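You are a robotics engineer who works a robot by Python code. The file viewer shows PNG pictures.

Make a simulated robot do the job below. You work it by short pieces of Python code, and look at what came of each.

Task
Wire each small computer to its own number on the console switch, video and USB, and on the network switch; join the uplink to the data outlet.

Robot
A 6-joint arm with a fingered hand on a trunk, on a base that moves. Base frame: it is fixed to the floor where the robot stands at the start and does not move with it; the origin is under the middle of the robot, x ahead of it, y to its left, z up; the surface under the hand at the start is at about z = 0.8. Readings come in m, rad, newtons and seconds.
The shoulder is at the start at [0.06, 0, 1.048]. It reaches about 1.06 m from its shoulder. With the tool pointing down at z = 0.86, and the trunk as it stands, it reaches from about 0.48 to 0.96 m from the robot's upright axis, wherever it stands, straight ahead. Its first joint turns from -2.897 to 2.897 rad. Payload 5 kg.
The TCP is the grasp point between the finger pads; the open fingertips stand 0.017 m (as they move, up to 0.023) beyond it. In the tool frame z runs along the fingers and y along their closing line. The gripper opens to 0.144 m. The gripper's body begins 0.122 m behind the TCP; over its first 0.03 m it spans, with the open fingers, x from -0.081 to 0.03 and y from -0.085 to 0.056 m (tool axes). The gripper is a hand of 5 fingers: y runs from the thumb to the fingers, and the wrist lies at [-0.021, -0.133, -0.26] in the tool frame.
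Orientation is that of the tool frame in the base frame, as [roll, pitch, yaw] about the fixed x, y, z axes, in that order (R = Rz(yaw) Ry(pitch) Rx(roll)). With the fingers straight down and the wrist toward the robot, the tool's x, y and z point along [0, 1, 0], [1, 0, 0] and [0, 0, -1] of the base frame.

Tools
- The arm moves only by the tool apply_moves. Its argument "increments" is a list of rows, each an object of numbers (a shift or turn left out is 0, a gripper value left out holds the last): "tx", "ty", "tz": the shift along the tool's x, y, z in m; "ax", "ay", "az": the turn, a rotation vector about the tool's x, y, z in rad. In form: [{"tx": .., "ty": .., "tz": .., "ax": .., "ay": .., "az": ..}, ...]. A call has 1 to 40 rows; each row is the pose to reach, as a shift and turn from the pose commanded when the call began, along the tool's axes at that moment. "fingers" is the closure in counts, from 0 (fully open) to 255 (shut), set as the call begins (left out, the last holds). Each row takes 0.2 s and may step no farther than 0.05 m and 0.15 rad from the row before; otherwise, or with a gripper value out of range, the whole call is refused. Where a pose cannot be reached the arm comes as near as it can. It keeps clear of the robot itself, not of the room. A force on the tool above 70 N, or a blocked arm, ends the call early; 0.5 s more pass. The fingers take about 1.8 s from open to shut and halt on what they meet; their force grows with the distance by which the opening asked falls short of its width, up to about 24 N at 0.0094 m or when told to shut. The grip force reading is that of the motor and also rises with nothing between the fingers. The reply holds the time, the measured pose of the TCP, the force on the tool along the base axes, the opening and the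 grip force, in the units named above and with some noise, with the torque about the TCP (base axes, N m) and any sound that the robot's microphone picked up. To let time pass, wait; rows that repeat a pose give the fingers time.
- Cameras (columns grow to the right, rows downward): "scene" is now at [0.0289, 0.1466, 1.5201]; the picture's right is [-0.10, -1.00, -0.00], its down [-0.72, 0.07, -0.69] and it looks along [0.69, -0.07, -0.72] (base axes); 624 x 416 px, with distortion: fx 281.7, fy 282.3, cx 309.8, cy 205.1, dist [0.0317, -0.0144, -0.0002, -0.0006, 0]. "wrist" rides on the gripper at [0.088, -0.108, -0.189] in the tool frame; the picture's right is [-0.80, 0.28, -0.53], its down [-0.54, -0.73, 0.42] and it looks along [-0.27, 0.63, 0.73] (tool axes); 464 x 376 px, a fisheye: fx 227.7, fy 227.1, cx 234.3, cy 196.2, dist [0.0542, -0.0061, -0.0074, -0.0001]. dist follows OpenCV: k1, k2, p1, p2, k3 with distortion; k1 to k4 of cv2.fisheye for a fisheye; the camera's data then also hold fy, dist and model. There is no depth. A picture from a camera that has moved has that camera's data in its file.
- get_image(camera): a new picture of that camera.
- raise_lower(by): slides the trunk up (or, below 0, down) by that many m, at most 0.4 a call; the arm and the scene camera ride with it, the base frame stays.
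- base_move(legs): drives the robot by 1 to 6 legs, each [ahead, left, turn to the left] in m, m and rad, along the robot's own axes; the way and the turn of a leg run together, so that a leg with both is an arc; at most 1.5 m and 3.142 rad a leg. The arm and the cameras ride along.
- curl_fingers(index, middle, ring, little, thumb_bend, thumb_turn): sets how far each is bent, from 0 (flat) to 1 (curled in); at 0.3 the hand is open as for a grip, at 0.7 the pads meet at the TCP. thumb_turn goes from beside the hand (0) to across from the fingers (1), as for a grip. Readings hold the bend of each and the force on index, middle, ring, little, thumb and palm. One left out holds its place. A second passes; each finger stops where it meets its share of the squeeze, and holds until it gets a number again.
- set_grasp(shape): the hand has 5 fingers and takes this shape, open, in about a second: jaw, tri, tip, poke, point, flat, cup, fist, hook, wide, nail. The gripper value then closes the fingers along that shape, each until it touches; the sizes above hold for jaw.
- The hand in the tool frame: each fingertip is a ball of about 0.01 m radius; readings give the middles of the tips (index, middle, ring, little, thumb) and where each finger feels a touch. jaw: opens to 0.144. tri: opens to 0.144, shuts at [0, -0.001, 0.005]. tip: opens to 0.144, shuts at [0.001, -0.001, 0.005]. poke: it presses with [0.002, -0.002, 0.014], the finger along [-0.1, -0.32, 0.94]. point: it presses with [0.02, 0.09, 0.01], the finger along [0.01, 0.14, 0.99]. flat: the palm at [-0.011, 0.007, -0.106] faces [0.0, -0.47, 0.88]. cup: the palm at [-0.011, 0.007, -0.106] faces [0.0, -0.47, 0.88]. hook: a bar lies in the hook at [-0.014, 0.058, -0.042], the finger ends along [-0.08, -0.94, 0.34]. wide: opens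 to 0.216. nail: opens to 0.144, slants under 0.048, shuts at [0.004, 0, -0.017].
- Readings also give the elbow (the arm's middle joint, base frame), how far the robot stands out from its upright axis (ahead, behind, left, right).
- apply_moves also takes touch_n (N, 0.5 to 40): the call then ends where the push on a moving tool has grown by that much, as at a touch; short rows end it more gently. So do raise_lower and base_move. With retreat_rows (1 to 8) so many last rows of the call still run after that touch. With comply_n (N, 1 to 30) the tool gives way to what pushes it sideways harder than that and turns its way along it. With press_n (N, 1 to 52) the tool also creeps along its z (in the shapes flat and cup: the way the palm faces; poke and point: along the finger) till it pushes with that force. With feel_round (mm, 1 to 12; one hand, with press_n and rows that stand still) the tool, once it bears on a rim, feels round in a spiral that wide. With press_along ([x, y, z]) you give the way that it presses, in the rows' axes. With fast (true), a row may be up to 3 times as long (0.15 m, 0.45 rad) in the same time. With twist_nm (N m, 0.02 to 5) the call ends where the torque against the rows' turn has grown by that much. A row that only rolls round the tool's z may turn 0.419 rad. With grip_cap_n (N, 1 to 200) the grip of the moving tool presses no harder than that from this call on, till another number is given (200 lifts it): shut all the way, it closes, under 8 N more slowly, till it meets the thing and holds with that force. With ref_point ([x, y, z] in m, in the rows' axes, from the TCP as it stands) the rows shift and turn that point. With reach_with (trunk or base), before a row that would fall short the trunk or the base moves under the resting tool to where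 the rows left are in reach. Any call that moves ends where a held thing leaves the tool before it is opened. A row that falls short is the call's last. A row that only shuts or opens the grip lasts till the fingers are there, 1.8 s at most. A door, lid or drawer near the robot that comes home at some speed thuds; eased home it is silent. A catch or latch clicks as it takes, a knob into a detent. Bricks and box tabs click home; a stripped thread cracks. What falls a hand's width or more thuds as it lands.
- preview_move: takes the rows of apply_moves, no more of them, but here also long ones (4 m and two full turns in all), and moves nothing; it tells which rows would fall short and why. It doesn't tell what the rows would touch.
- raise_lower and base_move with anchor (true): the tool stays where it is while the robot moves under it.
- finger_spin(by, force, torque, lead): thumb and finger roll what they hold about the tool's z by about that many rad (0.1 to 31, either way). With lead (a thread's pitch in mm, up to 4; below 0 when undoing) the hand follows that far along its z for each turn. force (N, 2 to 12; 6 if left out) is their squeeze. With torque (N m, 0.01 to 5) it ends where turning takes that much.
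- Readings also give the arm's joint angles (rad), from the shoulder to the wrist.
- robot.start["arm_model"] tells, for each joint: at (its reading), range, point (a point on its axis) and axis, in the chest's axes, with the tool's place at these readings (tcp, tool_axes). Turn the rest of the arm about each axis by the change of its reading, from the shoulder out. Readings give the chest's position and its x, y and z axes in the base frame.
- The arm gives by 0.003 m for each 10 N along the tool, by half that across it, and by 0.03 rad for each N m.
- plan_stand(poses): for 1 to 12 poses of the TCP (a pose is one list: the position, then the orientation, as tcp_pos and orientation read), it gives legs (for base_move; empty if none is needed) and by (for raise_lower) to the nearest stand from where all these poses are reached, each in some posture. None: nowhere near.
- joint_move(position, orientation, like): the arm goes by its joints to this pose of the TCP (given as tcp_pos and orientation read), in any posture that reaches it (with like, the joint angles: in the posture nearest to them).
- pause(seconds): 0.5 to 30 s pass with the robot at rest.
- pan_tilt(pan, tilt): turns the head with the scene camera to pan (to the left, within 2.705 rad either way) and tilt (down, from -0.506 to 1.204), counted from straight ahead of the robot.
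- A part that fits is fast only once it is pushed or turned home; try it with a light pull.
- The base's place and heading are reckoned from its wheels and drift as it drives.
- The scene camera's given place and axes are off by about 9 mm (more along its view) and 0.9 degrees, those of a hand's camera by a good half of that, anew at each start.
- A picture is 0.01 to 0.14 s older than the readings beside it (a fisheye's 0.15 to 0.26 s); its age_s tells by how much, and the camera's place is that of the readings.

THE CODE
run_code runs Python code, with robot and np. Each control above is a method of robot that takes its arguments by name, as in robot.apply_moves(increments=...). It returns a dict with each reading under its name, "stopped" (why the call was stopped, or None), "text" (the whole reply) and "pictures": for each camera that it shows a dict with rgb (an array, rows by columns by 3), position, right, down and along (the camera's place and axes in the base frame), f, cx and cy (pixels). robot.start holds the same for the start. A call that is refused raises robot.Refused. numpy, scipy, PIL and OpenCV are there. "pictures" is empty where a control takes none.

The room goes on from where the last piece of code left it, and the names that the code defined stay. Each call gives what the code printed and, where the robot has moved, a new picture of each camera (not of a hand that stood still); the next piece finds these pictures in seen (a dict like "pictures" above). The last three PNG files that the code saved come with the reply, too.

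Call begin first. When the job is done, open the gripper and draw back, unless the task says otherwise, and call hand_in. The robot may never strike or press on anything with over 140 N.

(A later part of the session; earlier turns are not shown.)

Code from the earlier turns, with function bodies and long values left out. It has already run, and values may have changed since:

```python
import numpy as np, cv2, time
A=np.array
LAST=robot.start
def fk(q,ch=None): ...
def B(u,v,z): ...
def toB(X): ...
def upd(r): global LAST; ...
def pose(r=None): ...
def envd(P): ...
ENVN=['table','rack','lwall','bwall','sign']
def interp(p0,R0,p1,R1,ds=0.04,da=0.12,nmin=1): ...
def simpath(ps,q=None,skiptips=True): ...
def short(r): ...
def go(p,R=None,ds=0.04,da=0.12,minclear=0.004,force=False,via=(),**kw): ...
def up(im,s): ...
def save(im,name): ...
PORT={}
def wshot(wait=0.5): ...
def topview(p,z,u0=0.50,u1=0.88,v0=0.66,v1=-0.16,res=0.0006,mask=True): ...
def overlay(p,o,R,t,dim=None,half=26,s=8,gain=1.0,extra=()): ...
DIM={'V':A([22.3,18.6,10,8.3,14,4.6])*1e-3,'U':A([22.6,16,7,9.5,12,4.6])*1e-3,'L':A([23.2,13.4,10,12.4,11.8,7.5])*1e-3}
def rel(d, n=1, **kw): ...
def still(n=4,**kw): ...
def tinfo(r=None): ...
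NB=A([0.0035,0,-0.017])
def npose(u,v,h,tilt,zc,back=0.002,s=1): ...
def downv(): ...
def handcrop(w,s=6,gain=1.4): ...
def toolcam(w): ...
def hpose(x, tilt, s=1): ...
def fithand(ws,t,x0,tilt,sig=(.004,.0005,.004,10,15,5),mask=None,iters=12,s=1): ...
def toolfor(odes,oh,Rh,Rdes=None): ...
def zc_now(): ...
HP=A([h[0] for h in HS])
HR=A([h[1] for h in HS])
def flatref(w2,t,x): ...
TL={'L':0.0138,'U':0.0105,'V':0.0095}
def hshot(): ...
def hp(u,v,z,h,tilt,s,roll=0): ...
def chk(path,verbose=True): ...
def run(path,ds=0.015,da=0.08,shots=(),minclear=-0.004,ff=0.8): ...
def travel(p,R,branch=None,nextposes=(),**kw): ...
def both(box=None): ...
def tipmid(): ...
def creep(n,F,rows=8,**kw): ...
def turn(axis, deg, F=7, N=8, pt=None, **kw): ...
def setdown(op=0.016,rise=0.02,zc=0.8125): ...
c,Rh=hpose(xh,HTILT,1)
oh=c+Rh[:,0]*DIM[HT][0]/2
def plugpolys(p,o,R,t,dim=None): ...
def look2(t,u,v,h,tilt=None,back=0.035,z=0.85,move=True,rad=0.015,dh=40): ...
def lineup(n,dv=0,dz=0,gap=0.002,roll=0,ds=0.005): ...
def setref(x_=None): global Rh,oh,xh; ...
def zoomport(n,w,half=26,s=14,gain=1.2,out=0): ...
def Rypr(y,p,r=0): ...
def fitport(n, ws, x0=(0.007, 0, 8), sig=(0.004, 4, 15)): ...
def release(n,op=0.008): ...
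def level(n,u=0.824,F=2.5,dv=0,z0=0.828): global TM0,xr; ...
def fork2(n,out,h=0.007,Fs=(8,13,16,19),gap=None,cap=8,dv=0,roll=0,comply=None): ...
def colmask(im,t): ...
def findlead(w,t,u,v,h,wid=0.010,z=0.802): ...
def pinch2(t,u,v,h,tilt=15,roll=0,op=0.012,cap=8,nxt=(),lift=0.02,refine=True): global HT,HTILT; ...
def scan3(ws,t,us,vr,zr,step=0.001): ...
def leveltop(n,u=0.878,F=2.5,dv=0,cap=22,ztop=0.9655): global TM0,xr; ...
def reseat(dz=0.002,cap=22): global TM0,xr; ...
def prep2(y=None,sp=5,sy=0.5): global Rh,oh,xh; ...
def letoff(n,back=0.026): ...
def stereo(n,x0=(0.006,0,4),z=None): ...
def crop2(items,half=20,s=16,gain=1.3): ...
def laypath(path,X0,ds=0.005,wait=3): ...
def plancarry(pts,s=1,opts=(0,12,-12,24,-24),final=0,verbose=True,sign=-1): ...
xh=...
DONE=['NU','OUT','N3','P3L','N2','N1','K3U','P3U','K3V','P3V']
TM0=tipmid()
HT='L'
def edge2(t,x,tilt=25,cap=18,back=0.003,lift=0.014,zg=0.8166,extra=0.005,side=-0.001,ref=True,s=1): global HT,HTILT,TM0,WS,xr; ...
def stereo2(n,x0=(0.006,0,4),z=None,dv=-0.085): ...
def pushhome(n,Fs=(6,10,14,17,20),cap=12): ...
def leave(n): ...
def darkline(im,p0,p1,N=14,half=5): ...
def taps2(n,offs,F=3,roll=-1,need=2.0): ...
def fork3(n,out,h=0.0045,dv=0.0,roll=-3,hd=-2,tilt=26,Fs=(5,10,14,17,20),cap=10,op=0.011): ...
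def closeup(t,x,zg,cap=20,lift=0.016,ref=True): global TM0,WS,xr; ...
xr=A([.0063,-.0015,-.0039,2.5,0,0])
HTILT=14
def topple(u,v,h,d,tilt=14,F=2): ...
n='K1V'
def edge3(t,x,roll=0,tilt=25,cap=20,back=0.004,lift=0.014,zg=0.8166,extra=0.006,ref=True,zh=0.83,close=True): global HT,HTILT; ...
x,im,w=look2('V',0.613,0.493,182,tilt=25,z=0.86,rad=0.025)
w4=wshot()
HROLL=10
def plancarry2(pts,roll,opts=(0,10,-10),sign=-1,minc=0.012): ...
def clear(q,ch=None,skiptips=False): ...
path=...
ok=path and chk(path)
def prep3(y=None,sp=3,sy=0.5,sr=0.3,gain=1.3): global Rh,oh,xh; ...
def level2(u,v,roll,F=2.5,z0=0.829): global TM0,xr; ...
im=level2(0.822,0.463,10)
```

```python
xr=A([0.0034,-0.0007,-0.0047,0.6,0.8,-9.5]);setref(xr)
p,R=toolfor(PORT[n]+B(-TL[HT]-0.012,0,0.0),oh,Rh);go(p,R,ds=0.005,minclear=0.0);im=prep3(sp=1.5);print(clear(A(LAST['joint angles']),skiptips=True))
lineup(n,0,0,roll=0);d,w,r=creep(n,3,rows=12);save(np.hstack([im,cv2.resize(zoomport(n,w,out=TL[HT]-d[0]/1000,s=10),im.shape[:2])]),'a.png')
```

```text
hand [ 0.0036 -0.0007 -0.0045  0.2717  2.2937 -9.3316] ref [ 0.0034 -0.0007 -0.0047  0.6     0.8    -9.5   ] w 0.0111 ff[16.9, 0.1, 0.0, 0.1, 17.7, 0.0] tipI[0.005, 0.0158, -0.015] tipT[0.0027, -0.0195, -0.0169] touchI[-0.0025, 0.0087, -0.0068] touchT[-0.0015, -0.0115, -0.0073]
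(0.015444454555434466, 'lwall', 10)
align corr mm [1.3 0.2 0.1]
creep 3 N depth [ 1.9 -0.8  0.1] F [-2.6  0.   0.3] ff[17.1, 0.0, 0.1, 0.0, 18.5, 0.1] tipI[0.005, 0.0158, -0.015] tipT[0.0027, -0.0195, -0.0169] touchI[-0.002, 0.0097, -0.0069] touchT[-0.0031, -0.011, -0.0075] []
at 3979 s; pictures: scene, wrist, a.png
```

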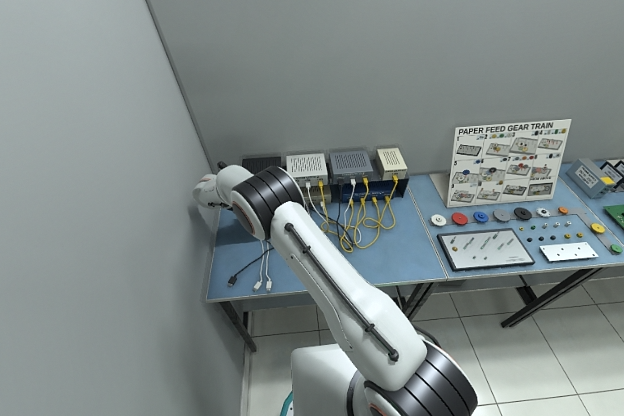

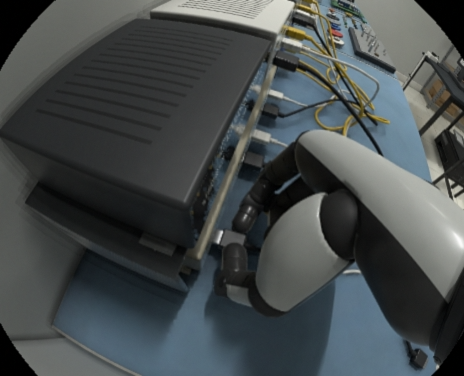

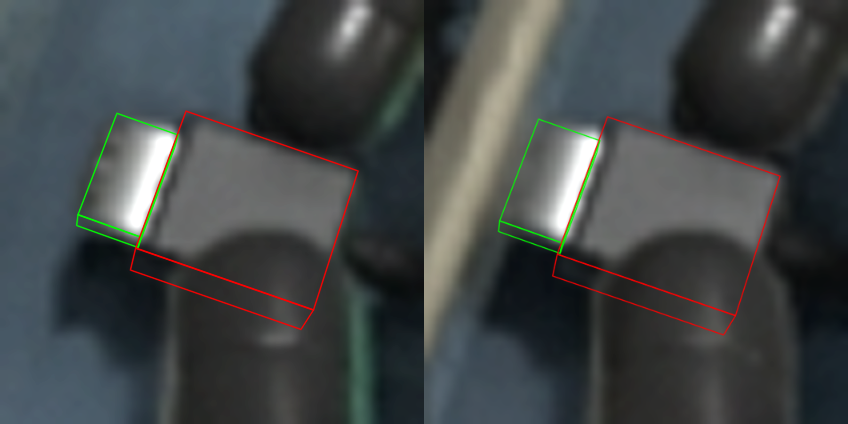

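```python
rel([0,0.0005,-0.0002]);d,w1,r=turn(0,2,4.5);d,w2,r=turn(0,-3.5,5.5);print(clear(A(LAST['joint angles']),skiptips=True));xp,c,im=fitport(n,[w2],x0=(0.005,0,0),sig=(.004,2,3))
save(np.hstack([zoomport(n,w1,out=xp[0],s=9)[:470,:470],im[:470,:470]]),'a.png')
```

```text
turn 0 2 depth [4.  0.1 0.7] F [-4.2 -0.  -0.3] ff[17.9, 0.1, 0.0, 0.0, 18.9, 0.0] tipI[0.0041, 0.0156, -0.0151] tipT[0.0027, -0.0195, -0.0169] touchI[-0.0021, 0.0086, -0.0073] touchT[-0.002, -0.0115, -0.0066] []
turn 0 -3.5 depth [ 4.7  0.5 -0. ] F [-5.5  0.6 -0.1] ff[17.8, 0.1, 0.1, 0.0, 19.2, 0.0] tipI[0.0041, 0.0156, -0.0151] tipT[0.0027, -0.0195, -0.0169] touchI[-0.0022, 0.0098, -0.0068] touchT[-0.0032, -0.0115, -0.0064] []
(0.011559631899226867, 'lwall', 10)
out 5.3 yaw -0.8 pitch 0.3 [0.1 0.5 1.3] centre [0.8461 0.4676 0.8195]
at 3985 s; pictures: scene, wrist, a.png
```

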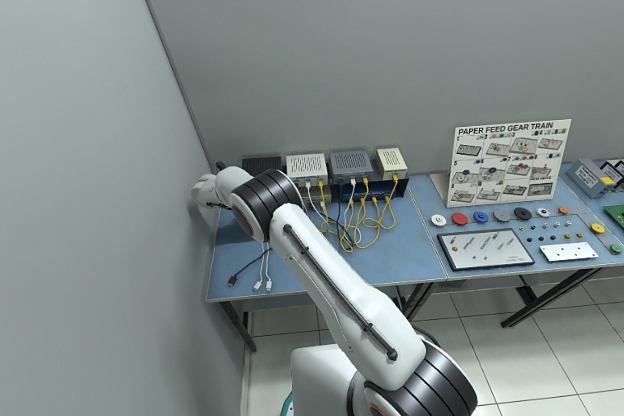

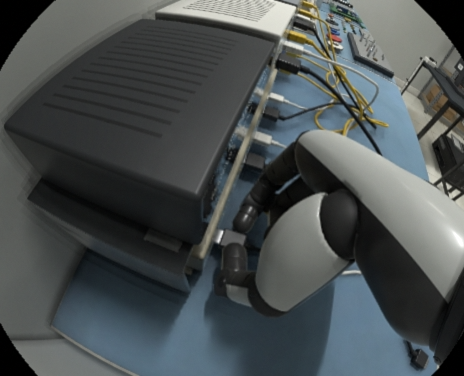

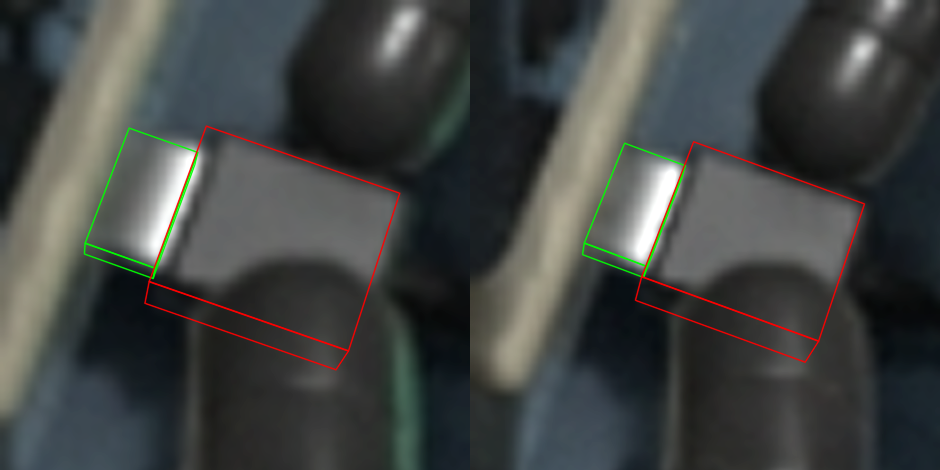

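```python
import inspect
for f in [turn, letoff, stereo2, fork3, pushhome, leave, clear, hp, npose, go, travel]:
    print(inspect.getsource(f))
print(n, HT, HTILT, DONE)
```

```text
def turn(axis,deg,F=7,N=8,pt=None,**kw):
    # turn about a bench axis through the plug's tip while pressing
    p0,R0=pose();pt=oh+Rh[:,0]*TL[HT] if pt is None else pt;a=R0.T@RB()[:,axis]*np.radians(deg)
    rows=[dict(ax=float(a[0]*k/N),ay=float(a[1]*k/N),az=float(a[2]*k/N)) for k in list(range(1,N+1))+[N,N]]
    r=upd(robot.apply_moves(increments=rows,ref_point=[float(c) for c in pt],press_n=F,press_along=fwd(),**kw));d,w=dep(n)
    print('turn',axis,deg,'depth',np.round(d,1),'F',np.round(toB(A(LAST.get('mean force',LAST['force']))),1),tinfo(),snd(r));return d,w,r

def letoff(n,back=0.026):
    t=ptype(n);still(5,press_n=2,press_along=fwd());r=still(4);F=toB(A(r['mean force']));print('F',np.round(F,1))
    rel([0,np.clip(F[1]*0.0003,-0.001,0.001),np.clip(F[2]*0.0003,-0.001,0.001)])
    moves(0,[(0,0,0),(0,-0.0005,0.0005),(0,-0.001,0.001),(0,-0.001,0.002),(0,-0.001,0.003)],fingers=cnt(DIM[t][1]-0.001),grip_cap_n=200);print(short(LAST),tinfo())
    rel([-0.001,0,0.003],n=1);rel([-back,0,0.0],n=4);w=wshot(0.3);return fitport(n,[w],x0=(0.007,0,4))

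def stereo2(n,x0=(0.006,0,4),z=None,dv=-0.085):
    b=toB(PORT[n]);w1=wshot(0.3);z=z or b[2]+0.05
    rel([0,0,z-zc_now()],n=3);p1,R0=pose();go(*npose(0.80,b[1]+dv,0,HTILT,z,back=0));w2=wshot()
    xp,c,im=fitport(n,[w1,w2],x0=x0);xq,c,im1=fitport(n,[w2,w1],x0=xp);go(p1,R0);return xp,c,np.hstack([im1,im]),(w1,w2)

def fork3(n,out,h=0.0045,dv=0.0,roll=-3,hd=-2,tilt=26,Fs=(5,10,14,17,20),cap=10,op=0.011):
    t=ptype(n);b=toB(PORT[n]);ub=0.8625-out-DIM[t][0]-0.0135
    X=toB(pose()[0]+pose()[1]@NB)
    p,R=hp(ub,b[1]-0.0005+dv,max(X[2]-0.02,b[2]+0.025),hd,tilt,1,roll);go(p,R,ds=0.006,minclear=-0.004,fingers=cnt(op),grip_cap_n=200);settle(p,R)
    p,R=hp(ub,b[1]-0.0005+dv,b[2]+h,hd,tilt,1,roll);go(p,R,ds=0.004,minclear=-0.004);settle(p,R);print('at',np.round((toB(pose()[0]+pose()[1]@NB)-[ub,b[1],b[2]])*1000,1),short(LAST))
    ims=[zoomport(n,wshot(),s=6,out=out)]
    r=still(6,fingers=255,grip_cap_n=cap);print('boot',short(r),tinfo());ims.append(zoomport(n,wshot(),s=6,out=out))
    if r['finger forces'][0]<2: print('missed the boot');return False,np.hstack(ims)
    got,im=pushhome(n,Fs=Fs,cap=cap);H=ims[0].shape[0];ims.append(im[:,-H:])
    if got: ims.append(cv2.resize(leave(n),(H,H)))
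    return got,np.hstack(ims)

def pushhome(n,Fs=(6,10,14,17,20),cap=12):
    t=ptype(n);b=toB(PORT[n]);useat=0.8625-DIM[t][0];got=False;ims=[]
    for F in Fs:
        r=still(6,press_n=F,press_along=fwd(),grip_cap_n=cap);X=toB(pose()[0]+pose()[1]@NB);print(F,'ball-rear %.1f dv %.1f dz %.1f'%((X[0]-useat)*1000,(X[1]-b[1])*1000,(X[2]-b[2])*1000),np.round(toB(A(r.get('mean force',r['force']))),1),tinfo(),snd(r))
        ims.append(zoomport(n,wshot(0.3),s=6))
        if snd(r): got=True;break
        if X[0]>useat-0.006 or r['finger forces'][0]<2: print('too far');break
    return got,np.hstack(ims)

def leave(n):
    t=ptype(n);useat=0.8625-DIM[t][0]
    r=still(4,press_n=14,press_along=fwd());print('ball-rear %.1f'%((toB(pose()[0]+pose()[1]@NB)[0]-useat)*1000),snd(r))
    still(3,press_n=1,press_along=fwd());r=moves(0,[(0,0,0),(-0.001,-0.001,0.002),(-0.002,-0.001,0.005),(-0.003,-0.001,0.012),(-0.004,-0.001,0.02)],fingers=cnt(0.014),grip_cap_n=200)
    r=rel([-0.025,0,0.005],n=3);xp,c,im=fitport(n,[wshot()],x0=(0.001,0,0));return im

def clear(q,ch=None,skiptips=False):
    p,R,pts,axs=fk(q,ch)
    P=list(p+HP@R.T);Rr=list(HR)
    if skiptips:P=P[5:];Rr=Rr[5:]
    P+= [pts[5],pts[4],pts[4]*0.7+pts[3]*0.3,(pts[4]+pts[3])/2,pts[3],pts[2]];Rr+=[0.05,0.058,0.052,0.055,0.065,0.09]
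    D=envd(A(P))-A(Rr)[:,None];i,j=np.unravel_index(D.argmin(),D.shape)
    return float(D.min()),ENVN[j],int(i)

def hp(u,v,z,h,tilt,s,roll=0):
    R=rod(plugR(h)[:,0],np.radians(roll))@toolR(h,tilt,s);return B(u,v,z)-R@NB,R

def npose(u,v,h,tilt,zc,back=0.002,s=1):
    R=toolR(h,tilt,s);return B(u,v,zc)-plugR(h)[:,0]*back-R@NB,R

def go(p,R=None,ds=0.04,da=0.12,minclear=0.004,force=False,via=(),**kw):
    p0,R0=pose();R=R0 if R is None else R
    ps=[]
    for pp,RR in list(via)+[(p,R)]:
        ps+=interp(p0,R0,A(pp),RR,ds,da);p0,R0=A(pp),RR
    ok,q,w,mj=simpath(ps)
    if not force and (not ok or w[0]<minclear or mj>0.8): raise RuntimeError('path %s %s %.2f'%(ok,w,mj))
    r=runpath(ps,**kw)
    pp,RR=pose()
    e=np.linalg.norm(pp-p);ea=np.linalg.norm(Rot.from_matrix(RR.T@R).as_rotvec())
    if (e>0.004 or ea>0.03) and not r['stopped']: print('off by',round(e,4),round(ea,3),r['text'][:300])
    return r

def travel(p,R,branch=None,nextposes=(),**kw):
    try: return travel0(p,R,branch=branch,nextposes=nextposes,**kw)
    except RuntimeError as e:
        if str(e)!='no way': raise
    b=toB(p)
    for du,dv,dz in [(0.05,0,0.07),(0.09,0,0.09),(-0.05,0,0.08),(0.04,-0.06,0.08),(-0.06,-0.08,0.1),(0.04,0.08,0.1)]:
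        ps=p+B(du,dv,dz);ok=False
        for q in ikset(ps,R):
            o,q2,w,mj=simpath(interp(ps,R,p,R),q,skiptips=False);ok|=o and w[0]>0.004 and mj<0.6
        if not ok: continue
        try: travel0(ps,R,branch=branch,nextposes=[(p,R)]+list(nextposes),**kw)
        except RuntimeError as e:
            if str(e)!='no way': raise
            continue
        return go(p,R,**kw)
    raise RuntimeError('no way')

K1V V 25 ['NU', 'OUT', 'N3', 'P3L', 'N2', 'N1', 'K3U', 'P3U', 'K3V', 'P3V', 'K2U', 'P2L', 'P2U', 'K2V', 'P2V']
at 3985 s; pictures: none, as the robot has not moved
```

```python
print(clear(A(LAST['joints'])) if 'joints' in LAST else list(LAST.keys()))
d,w,r=turn(0,1.5,7.5)
xp,c,im=letoff(n,back=0.03);print(xp,c);save(im,'a') if 'save' in globals() else None
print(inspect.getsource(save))
```

```text
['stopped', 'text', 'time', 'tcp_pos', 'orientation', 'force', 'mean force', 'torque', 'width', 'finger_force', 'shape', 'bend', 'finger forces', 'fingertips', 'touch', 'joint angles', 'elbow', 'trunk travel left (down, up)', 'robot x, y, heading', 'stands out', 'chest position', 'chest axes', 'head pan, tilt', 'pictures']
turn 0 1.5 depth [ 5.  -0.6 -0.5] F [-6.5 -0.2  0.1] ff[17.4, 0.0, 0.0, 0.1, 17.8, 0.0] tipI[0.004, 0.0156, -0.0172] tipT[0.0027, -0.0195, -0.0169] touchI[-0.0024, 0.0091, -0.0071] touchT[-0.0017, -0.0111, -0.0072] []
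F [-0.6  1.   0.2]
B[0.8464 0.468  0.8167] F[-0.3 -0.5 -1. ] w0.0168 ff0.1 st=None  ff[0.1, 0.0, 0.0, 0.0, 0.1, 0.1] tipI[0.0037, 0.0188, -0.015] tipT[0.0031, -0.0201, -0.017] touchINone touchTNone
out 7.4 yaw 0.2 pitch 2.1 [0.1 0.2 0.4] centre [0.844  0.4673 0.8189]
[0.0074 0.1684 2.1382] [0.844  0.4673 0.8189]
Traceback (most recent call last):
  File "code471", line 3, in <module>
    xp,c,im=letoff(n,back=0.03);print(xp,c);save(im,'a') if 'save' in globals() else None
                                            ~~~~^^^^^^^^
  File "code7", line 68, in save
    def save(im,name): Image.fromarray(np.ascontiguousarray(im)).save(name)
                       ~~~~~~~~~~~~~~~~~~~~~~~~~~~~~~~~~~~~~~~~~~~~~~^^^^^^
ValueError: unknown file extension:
at 3994 s; pictures: scene, wrist
```

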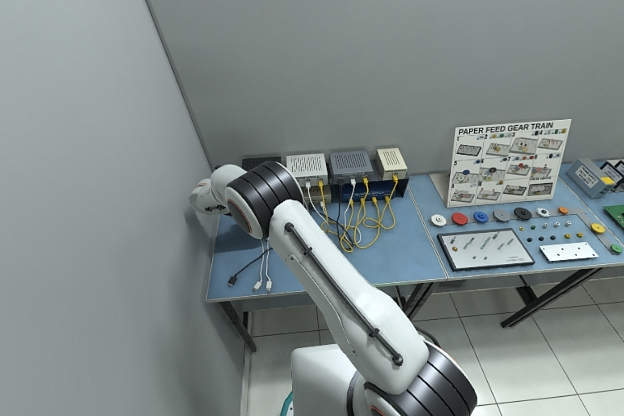

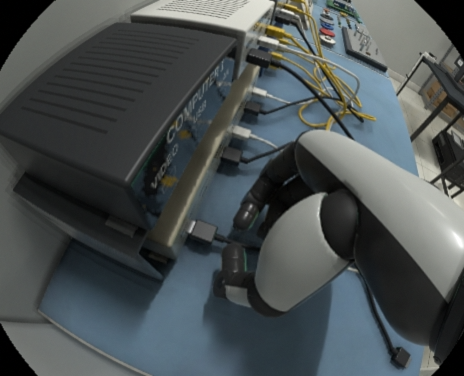

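```python
xp,c,im,ws=stereo2(n,z=0.885,dv=-0.06);print(xp,c);save(im,'a.png');print(short(LAST),clear(A(LAST['joint angles'])))
```

```text
out 6.1 yaw 0.5 pitch 1.1 [0.1 0.2 0.4] centre [0.8452 0.4672 0.8193]
out 6.3 yaw 0.1 pitch -0.3 [0.1 0.2 0.5] centre [0.8451 0.4674 0.8197]
[0.0061 0.4502 1.1126] [0.8451 0.4674 0.8197]
B[0.8135 0.4687 0.8674] F[ 0.3 -0.7  0.6] w0.0168 ff0.0 st=None  (0.015415343428198218, 'lwall', 15)
at 3998 s; pictures: scene, wrist, a.png
```

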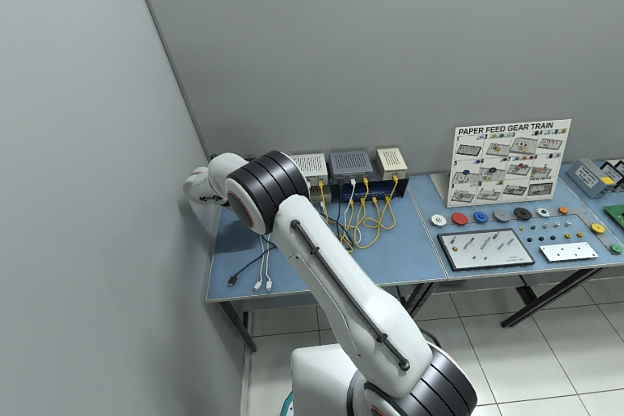

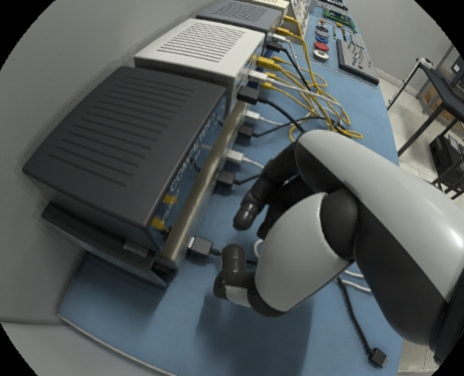

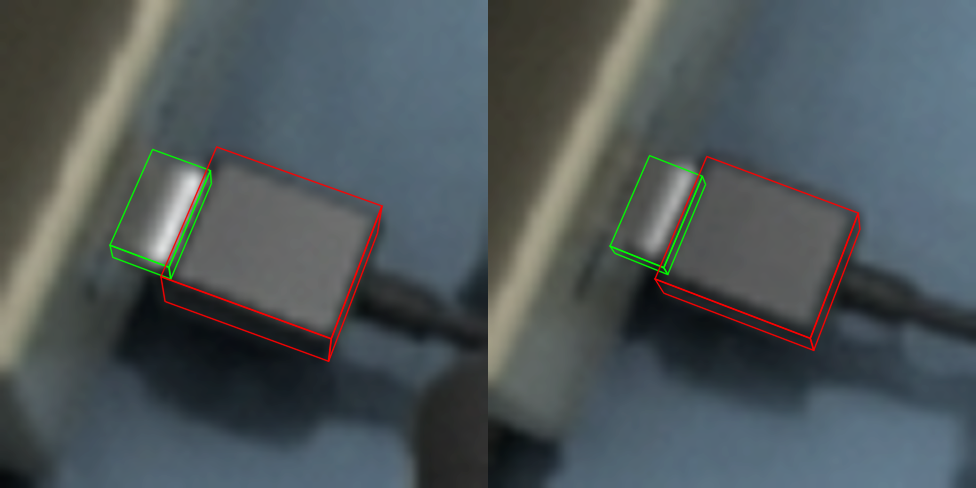

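```python
got,im=fork3(n,0.0062,h=0.005,dv=-0.0005,roll=9.5,hd=0);save(im,'a.png');print(got,short(LAST))
```

```text
at [ 0.4 -1.4  4.6] B[0.8252 0.4687 0.8076] F[-0.3  0.1 -0.2] w0.0117 ff0.0 st=None 
boot B[0.825  0.4686 0.8077] F[-0.9 -0.  -0.4] w0.0001 ff4.9 st=None  ff[2.8, 0.0, 0.0, 0.1, 2.7, 0.1] tipI[0.0046, 0.0087, -0.0154] tipT[0.0028, -0.0105, -0.0178] touchI[0.0057, 0.0018, -0.0116] touchT[0.0064, -0.0041, -0.0103]
5 ball-rear -20.3 dv -2.1 dz 4.1 [-3.5 -0.5  0.1] ff[6.2, 0.0, 0.0, 0.1, 5.4, 0.0] tipI[0.0046, 0.0087, -0.0154] tipT[0.0017, -0.0114, -0.0182] touchI[0.006, 0.0019, -0.0091] touchT[0.0058, -0.0031, -0.009] []
10 ball-rear -17.3 dv -1.9 dz 3.2 [-8.  -0.4 -0.2] ff[10.5, 0.0, 0.1, 0.0, 9.2, 0.1] tipI[0.0052, 0.0086, -0.0157] tipT[0.0014, -0.0105, -0.0169] touchI[0.0048, 0.0024, -0.0092] touchT[0.0038, -0.0037, -0.0087] []
14 ball-rear -14.2 dv -1.1 dz 3.3 [-11.6  -0.5  -0.1] ff[14.9, 0.0, 0.0, 0.0, 10.5, 0.0] tipI[0.0052, 0.0086, -0.0157] tipT[0.0014, -0.0105, -0.0169] touchI[0.0056, 0.0035, -0.0088] touchT[0.0033, -0.0024, -0.0096] []
17 ball-rear -12.6 dv -1.2 dz 3.7 [-12.4  -0.6  -0.1] ff[16.8, 0.0, 0.1, 0.0, 11.2, 0.0] tipI[0.0052, 0.0086, -0.0157] tipT[0.0014, -0.0105, -0.0169] touchI[0.0061, 0.0027, -0.0079] touchT[0.0033, -0.0034, -0.0096] ['heard: snap']
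ball-rear -12.5 []
out 1.4 yaw 0.3 pitch -2.4 [0.1 0.4 0.9] centre [0.85   0.4673 0.8202]
True B[0.8044 0.4693 0.8328] F[ 0.8 -0.3 -0.2] w0.0149 ff0.1 st=None
at 4020 s; pictures: scene, wrist, a.png
```

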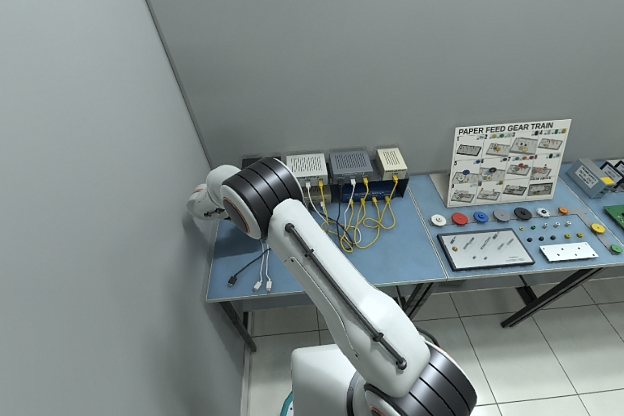

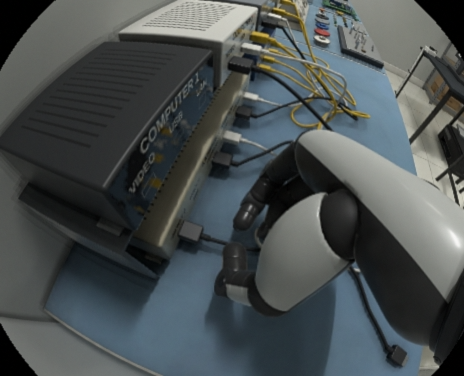

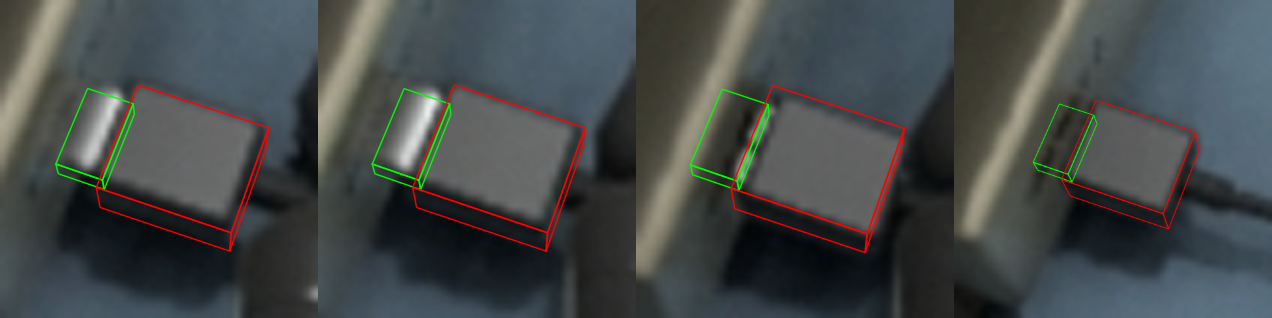

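```python
DONE.append('K1V')
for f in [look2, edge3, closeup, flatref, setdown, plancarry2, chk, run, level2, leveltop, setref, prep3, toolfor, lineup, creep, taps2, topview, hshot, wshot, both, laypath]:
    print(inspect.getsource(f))
print(DIM,TL,NB)
```

```text
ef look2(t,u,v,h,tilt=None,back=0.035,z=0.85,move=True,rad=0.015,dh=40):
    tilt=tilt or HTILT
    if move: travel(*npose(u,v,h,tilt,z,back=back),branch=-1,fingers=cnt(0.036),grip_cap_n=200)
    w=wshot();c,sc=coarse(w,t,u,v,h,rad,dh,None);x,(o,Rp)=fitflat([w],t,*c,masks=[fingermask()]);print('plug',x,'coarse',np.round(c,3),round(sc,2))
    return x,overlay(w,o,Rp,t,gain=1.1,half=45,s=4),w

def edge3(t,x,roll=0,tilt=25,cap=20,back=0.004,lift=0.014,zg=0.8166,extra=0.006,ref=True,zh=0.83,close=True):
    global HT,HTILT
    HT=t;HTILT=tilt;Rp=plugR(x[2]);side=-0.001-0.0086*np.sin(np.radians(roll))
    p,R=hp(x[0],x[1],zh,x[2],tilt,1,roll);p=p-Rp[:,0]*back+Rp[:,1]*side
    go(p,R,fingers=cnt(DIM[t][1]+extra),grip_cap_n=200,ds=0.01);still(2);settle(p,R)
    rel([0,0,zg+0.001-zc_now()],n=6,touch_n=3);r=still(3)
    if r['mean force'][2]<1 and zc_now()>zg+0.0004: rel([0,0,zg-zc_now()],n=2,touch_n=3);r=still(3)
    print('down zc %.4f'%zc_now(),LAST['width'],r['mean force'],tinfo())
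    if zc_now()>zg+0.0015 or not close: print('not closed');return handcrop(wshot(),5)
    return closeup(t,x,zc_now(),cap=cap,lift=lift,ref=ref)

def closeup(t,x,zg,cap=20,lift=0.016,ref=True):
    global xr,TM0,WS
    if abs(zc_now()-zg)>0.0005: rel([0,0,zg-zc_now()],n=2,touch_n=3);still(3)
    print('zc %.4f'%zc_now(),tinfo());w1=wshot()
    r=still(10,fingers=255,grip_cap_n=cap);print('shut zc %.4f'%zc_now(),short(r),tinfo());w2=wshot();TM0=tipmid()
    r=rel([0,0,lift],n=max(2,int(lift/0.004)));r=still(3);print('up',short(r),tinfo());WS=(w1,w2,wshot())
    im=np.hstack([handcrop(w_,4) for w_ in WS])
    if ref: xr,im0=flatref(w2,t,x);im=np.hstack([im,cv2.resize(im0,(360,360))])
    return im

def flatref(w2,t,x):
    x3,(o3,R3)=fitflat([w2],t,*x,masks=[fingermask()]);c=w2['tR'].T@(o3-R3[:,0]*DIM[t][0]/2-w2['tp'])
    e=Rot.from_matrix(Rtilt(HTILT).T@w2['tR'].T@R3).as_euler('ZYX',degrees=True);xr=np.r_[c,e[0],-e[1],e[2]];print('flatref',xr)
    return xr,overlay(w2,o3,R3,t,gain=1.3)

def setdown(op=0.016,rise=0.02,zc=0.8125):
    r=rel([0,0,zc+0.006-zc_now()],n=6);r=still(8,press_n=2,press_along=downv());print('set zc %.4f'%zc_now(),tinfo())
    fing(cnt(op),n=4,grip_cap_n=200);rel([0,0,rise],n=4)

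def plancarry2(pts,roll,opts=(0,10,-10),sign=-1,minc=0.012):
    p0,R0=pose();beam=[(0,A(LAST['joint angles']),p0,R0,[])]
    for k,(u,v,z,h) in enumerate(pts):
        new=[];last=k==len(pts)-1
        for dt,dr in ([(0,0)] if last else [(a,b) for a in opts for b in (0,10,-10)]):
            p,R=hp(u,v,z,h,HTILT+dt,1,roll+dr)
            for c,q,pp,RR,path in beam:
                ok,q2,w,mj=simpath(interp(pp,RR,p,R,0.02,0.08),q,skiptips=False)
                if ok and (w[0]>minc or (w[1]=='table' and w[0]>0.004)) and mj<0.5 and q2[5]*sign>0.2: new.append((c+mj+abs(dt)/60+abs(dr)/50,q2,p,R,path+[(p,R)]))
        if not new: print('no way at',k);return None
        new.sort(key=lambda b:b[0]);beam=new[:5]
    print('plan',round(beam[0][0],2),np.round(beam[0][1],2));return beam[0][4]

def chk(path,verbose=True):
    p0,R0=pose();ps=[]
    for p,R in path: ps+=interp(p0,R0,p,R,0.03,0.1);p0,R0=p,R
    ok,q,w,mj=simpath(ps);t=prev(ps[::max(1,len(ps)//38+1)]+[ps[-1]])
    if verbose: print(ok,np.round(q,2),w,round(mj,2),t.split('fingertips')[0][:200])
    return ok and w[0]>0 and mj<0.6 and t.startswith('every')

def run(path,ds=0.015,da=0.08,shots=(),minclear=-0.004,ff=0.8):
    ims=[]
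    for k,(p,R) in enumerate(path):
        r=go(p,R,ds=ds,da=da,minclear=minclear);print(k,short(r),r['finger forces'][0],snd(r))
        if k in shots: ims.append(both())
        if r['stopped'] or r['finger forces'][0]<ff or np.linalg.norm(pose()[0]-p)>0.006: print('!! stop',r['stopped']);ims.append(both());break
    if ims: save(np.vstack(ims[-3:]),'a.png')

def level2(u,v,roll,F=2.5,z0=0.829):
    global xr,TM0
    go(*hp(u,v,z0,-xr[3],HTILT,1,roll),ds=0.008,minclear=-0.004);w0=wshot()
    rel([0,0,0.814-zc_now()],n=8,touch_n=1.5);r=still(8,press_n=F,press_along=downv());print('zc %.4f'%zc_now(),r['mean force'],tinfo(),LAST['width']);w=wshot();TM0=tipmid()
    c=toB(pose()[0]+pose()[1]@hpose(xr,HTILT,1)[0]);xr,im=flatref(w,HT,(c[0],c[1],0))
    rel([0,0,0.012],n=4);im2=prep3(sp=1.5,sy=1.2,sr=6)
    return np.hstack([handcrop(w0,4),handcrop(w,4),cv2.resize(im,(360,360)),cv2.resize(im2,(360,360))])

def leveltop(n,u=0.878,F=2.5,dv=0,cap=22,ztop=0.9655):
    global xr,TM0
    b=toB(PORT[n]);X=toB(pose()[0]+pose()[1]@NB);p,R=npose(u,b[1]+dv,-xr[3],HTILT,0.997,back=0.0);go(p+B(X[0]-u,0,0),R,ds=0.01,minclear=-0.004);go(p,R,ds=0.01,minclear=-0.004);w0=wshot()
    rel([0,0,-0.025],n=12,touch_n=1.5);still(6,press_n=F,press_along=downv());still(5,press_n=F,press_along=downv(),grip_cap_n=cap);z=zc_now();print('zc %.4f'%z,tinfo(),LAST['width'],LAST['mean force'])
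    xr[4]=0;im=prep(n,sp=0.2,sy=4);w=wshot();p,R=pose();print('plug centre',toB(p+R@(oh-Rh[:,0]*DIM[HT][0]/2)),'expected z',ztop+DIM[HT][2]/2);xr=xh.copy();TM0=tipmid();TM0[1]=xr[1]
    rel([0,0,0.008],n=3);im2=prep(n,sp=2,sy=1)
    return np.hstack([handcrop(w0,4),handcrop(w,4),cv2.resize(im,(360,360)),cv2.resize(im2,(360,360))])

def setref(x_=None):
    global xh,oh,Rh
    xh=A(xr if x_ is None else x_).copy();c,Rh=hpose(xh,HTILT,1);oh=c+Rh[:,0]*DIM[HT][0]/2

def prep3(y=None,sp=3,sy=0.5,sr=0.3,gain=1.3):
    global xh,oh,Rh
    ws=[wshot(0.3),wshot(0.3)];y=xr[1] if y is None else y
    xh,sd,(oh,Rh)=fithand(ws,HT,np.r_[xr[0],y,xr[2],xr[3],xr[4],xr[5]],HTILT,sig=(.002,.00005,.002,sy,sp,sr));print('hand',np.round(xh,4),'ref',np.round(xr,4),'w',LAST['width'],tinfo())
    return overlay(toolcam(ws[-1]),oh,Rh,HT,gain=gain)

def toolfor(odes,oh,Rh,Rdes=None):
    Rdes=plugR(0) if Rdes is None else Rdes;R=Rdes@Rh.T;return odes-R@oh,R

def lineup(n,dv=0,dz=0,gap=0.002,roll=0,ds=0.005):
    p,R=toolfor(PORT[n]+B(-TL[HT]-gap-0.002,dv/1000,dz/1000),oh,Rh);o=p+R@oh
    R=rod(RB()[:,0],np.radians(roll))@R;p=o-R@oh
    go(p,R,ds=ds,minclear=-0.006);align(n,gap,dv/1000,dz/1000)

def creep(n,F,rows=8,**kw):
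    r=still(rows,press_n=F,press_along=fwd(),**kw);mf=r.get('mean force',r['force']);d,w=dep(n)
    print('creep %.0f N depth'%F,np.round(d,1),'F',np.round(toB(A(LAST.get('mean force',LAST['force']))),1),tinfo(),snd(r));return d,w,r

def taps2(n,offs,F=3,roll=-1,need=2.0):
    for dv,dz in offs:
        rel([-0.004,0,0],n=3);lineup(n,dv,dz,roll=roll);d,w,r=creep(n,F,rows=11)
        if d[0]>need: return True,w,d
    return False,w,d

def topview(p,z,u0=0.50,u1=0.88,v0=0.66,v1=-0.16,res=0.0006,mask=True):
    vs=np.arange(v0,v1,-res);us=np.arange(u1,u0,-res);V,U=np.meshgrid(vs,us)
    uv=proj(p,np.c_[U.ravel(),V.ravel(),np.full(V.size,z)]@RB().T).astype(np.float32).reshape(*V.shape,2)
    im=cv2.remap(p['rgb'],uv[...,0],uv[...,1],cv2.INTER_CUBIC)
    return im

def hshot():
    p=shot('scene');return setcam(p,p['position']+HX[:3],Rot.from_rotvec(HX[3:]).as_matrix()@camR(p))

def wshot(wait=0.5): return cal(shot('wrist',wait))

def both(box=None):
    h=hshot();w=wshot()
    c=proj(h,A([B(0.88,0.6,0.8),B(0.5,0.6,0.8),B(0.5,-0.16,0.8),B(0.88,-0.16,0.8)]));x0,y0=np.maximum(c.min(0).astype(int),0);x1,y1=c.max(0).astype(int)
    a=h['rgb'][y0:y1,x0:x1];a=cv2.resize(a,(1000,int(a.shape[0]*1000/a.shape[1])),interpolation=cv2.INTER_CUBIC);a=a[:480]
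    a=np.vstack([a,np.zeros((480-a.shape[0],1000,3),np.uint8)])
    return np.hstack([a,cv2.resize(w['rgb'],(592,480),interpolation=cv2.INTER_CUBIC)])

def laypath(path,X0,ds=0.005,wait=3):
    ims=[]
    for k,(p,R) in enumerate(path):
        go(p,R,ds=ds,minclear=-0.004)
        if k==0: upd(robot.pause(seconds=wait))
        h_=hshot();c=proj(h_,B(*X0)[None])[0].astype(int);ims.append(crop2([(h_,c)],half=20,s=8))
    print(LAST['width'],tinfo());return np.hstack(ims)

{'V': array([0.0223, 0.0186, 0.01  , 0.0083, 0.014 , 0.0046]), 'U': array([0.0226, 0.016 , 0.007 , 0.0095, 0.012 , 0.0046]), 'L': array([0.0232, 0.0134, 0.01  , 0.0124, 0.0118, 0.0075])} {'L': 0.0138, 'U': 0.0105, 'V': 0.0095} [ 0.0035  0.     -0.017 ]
at 4020 s; pictures: none, as the robot has not moved
```

```python
rel([-0.03,-0.01,0.06],n=4)
go(*npose(0.72,0.40,0,25,0.98,back=0))
w1=wshot()
travel(*npose(0.66,0.05,20,25,1.02,back=0),branch=-1)
h=hshot();save(topview(h,0.805,v1=0.1,res=0.0005),'a.png');save(topview(w1,0.805,v1=0.1,res=0.0005),'b.png');print(short(LAST))
```

```text
B[0.6617 0.0535 1.0021] F[-0.2 -0.7  0.6] w0.0150 ff0.1 st=None
at 4025 s; pictures: scene, wrist, a.png, b.png
```

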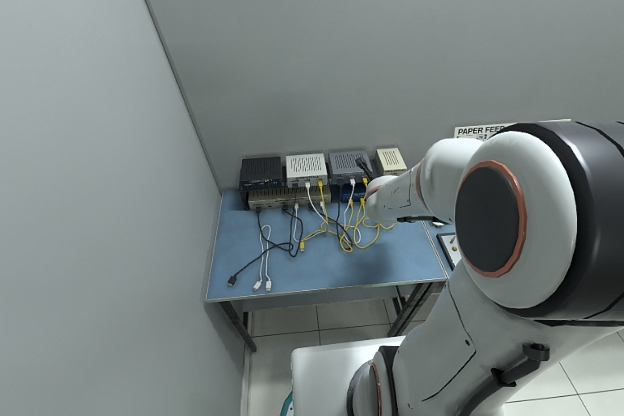

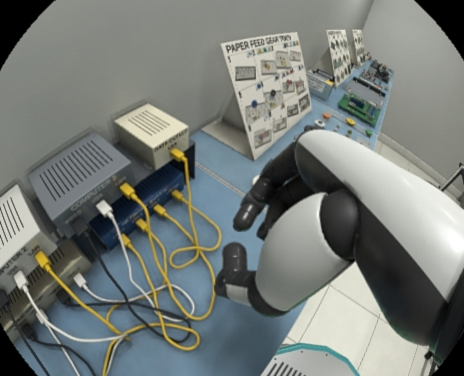

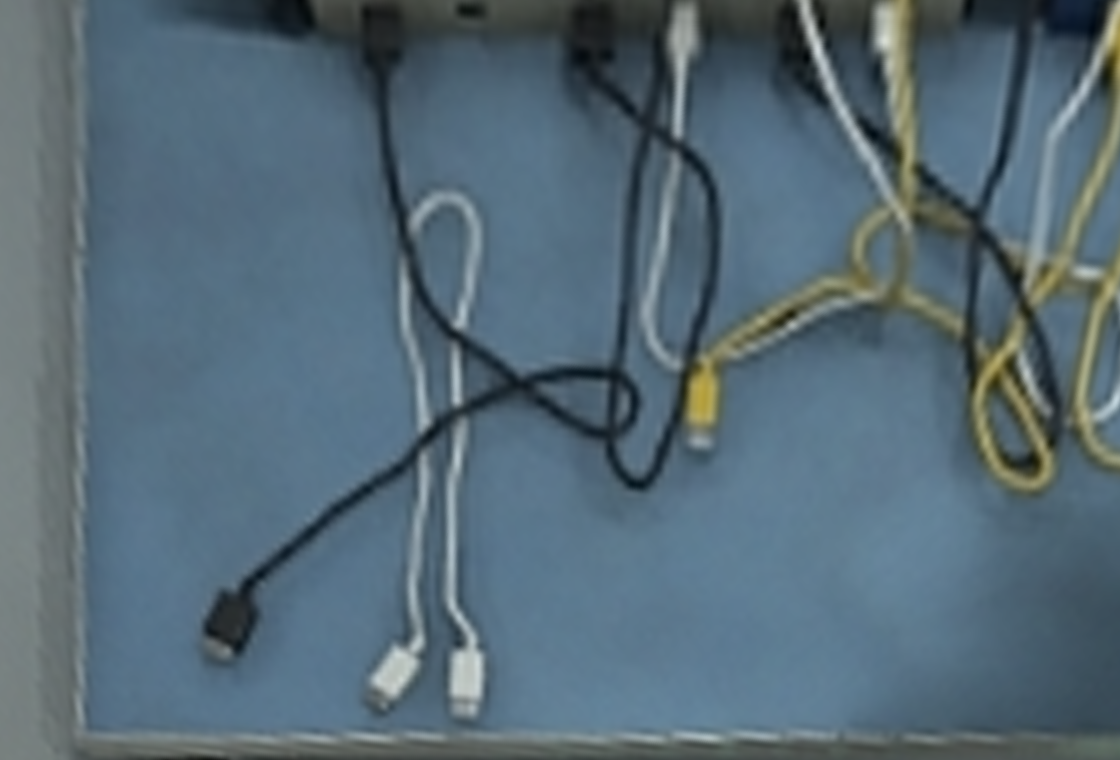

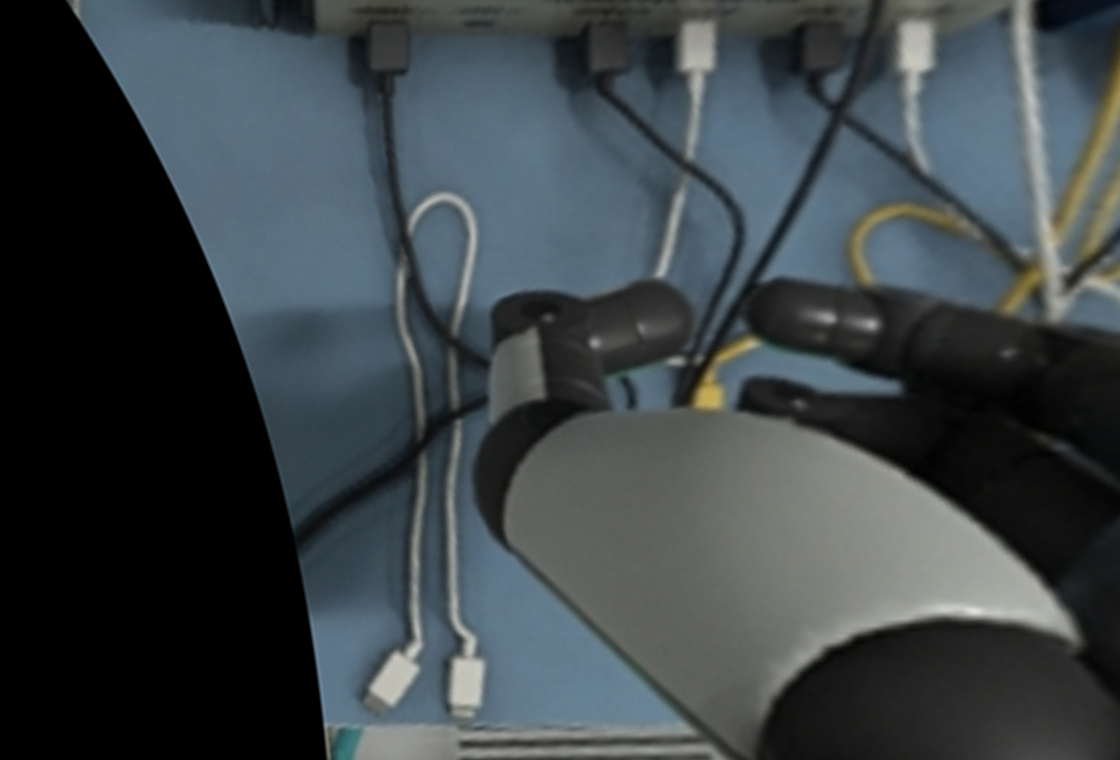

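```python
n='K1U';t='U'
x,im,w=look2(t,0.542,0.463,145,tilt=25);save(im,'a.png');print(short(LAST),LAST['joint angles'])
```

```text
jmove B[0.5685 0.4452 0.893 ] F[-0.  -0.7 -0.7] w0.0147 ff0.0 st=None  [-0.209, 0.508, 0.0, 2.164, -1.543, -0.845, 1.578]
plug [  0.5431   0.4633 146.3598] coarse [  0.544   0.463 145.   ] 0.91
B[0.5661 0.4457 0.8333] F[-0.9 -0.1  0.4] w0.0345 ff0.1 st=None  [-0.208, 0.667, 0.0, 2.131, -1.405, -0.836, 1.386]
at 4033 s; pictures: scene, wrist, a.png
```

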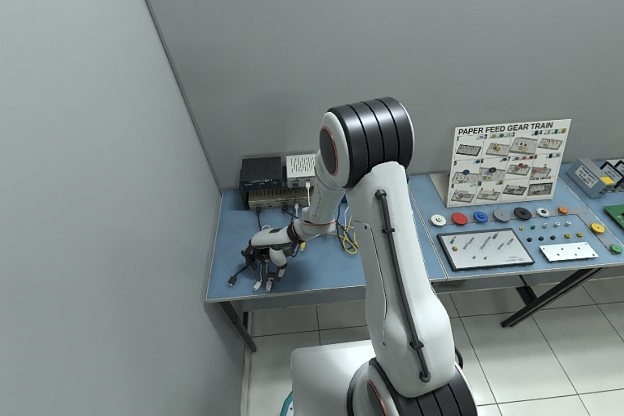

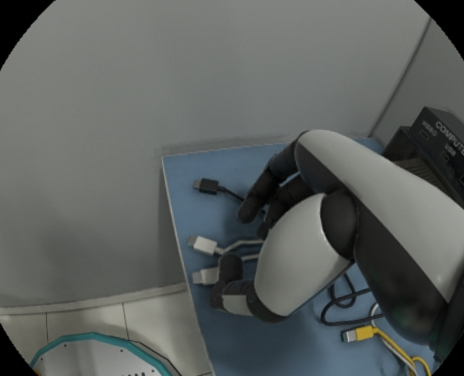

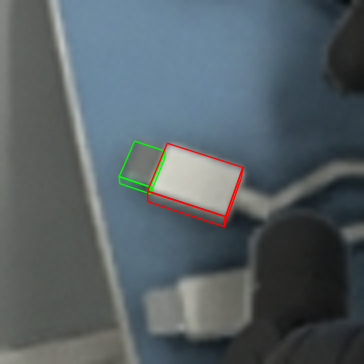

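```python
im=edge3(t,x,roll=9,back=0.004,extra=0.005,zg=0.8147,lift=0.012);save(im,'a.png')
```

```text
down zc 0.8156 0.0207 [-0.32, 0.2, 0.36] ff[0.1, 0.1, 0.0, 0.0, 0.1, 0.0] tipI[0.0041, 0.0214, -0.0157] tipT[0.0028, -0.0222, -0.0178] touchINone touchTNone
zc 0.8156 ff[0.1, 0.1, 0.0, 0.0, 0.1, 0.0] tipI[0.0041, 0.0214, -0.0157] tipT[0.0028, -0.0222, -0.0178] touchINone touchTNone
shut zc 0.8158 B[0.5437 0.4627 0.7991] F[-0.5 -1.   0. ] w0.0068 ff20.1 st=None  ff[17.3, 0.0, 0.0, 0.0, 17.5, 0.1] tipI[0.0032, 0.0142, -0.0151] tipT[0.0035, -0.0172, -0.0174] touchI[-0.0021, 0.007, -0.006] touchT[-0.0017, -0.0092, -0.0057]
up B[0.5427 0.4628 0.8107] F[-0.9  0.6 -0.5] w0.0068 ff20.0 st=None  ff[17.1, 0.0, 0.0, 0.1, 17.1, 0.1] tipI[0.0032, 0.0142, -0.0151] tipT[0.0035, -0.0172, -0.0174] touchI[-0.0017, 0.0063, -0.0063] touchT[-0.0017, -0.009, -0.0058]
flatref [ 0.001  -0.0011 -0.0054 -1.2733  0.4238 -9.3257]
at 4047 s; pictures: scene, wrist, a.png
```

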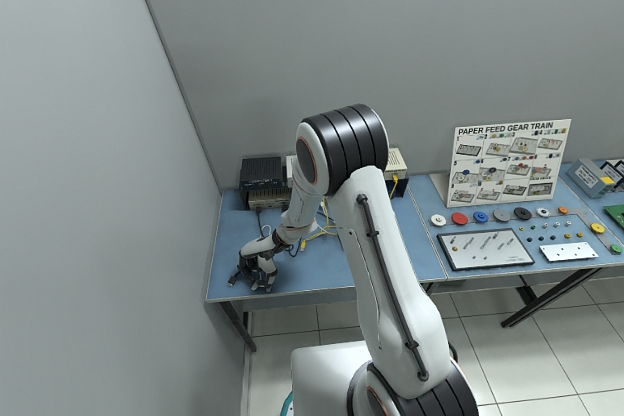

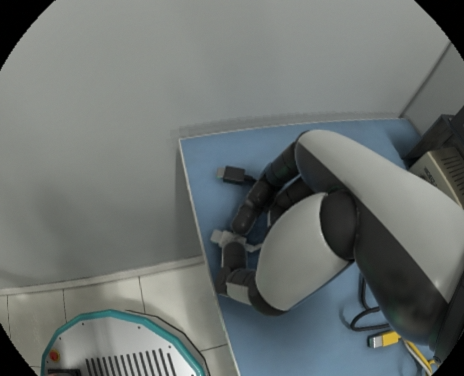

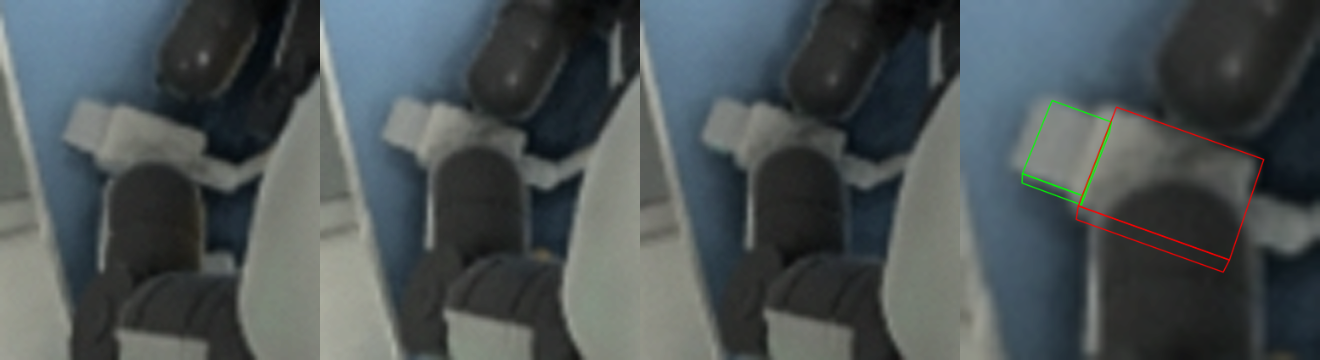

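```python
setref();im=prep3(sp=8,sy=2,sr=6);save(np.hstack([cv2.resize(im,(540,540)),handcrop(wshot(),6)[:540]]) if False else im,'a.png');save(handcrop(wshot(),8),'b.png')
```

```text
hand [  0.0014  -0.001   -0.0051   3.0653  10.1896 -13.343 ] ref [ 0.001  -0.0011 -0.0054 -1.2733  0.4238 -9.3257] w 0.0068 ff[17.1, 0.0, 0.0, 0.1, 17.1, 0.0] tipI[0.0032, 0.0142, -0.0151] tipT[0.0035, -0.0172, -0.0174] touchI[-0.0026, 0.0067, -0.0057] touchT[-0.0017, -0.0087, -0.0065]
at 4048 s; pictures: scene, wrist, a.png, b.png
```

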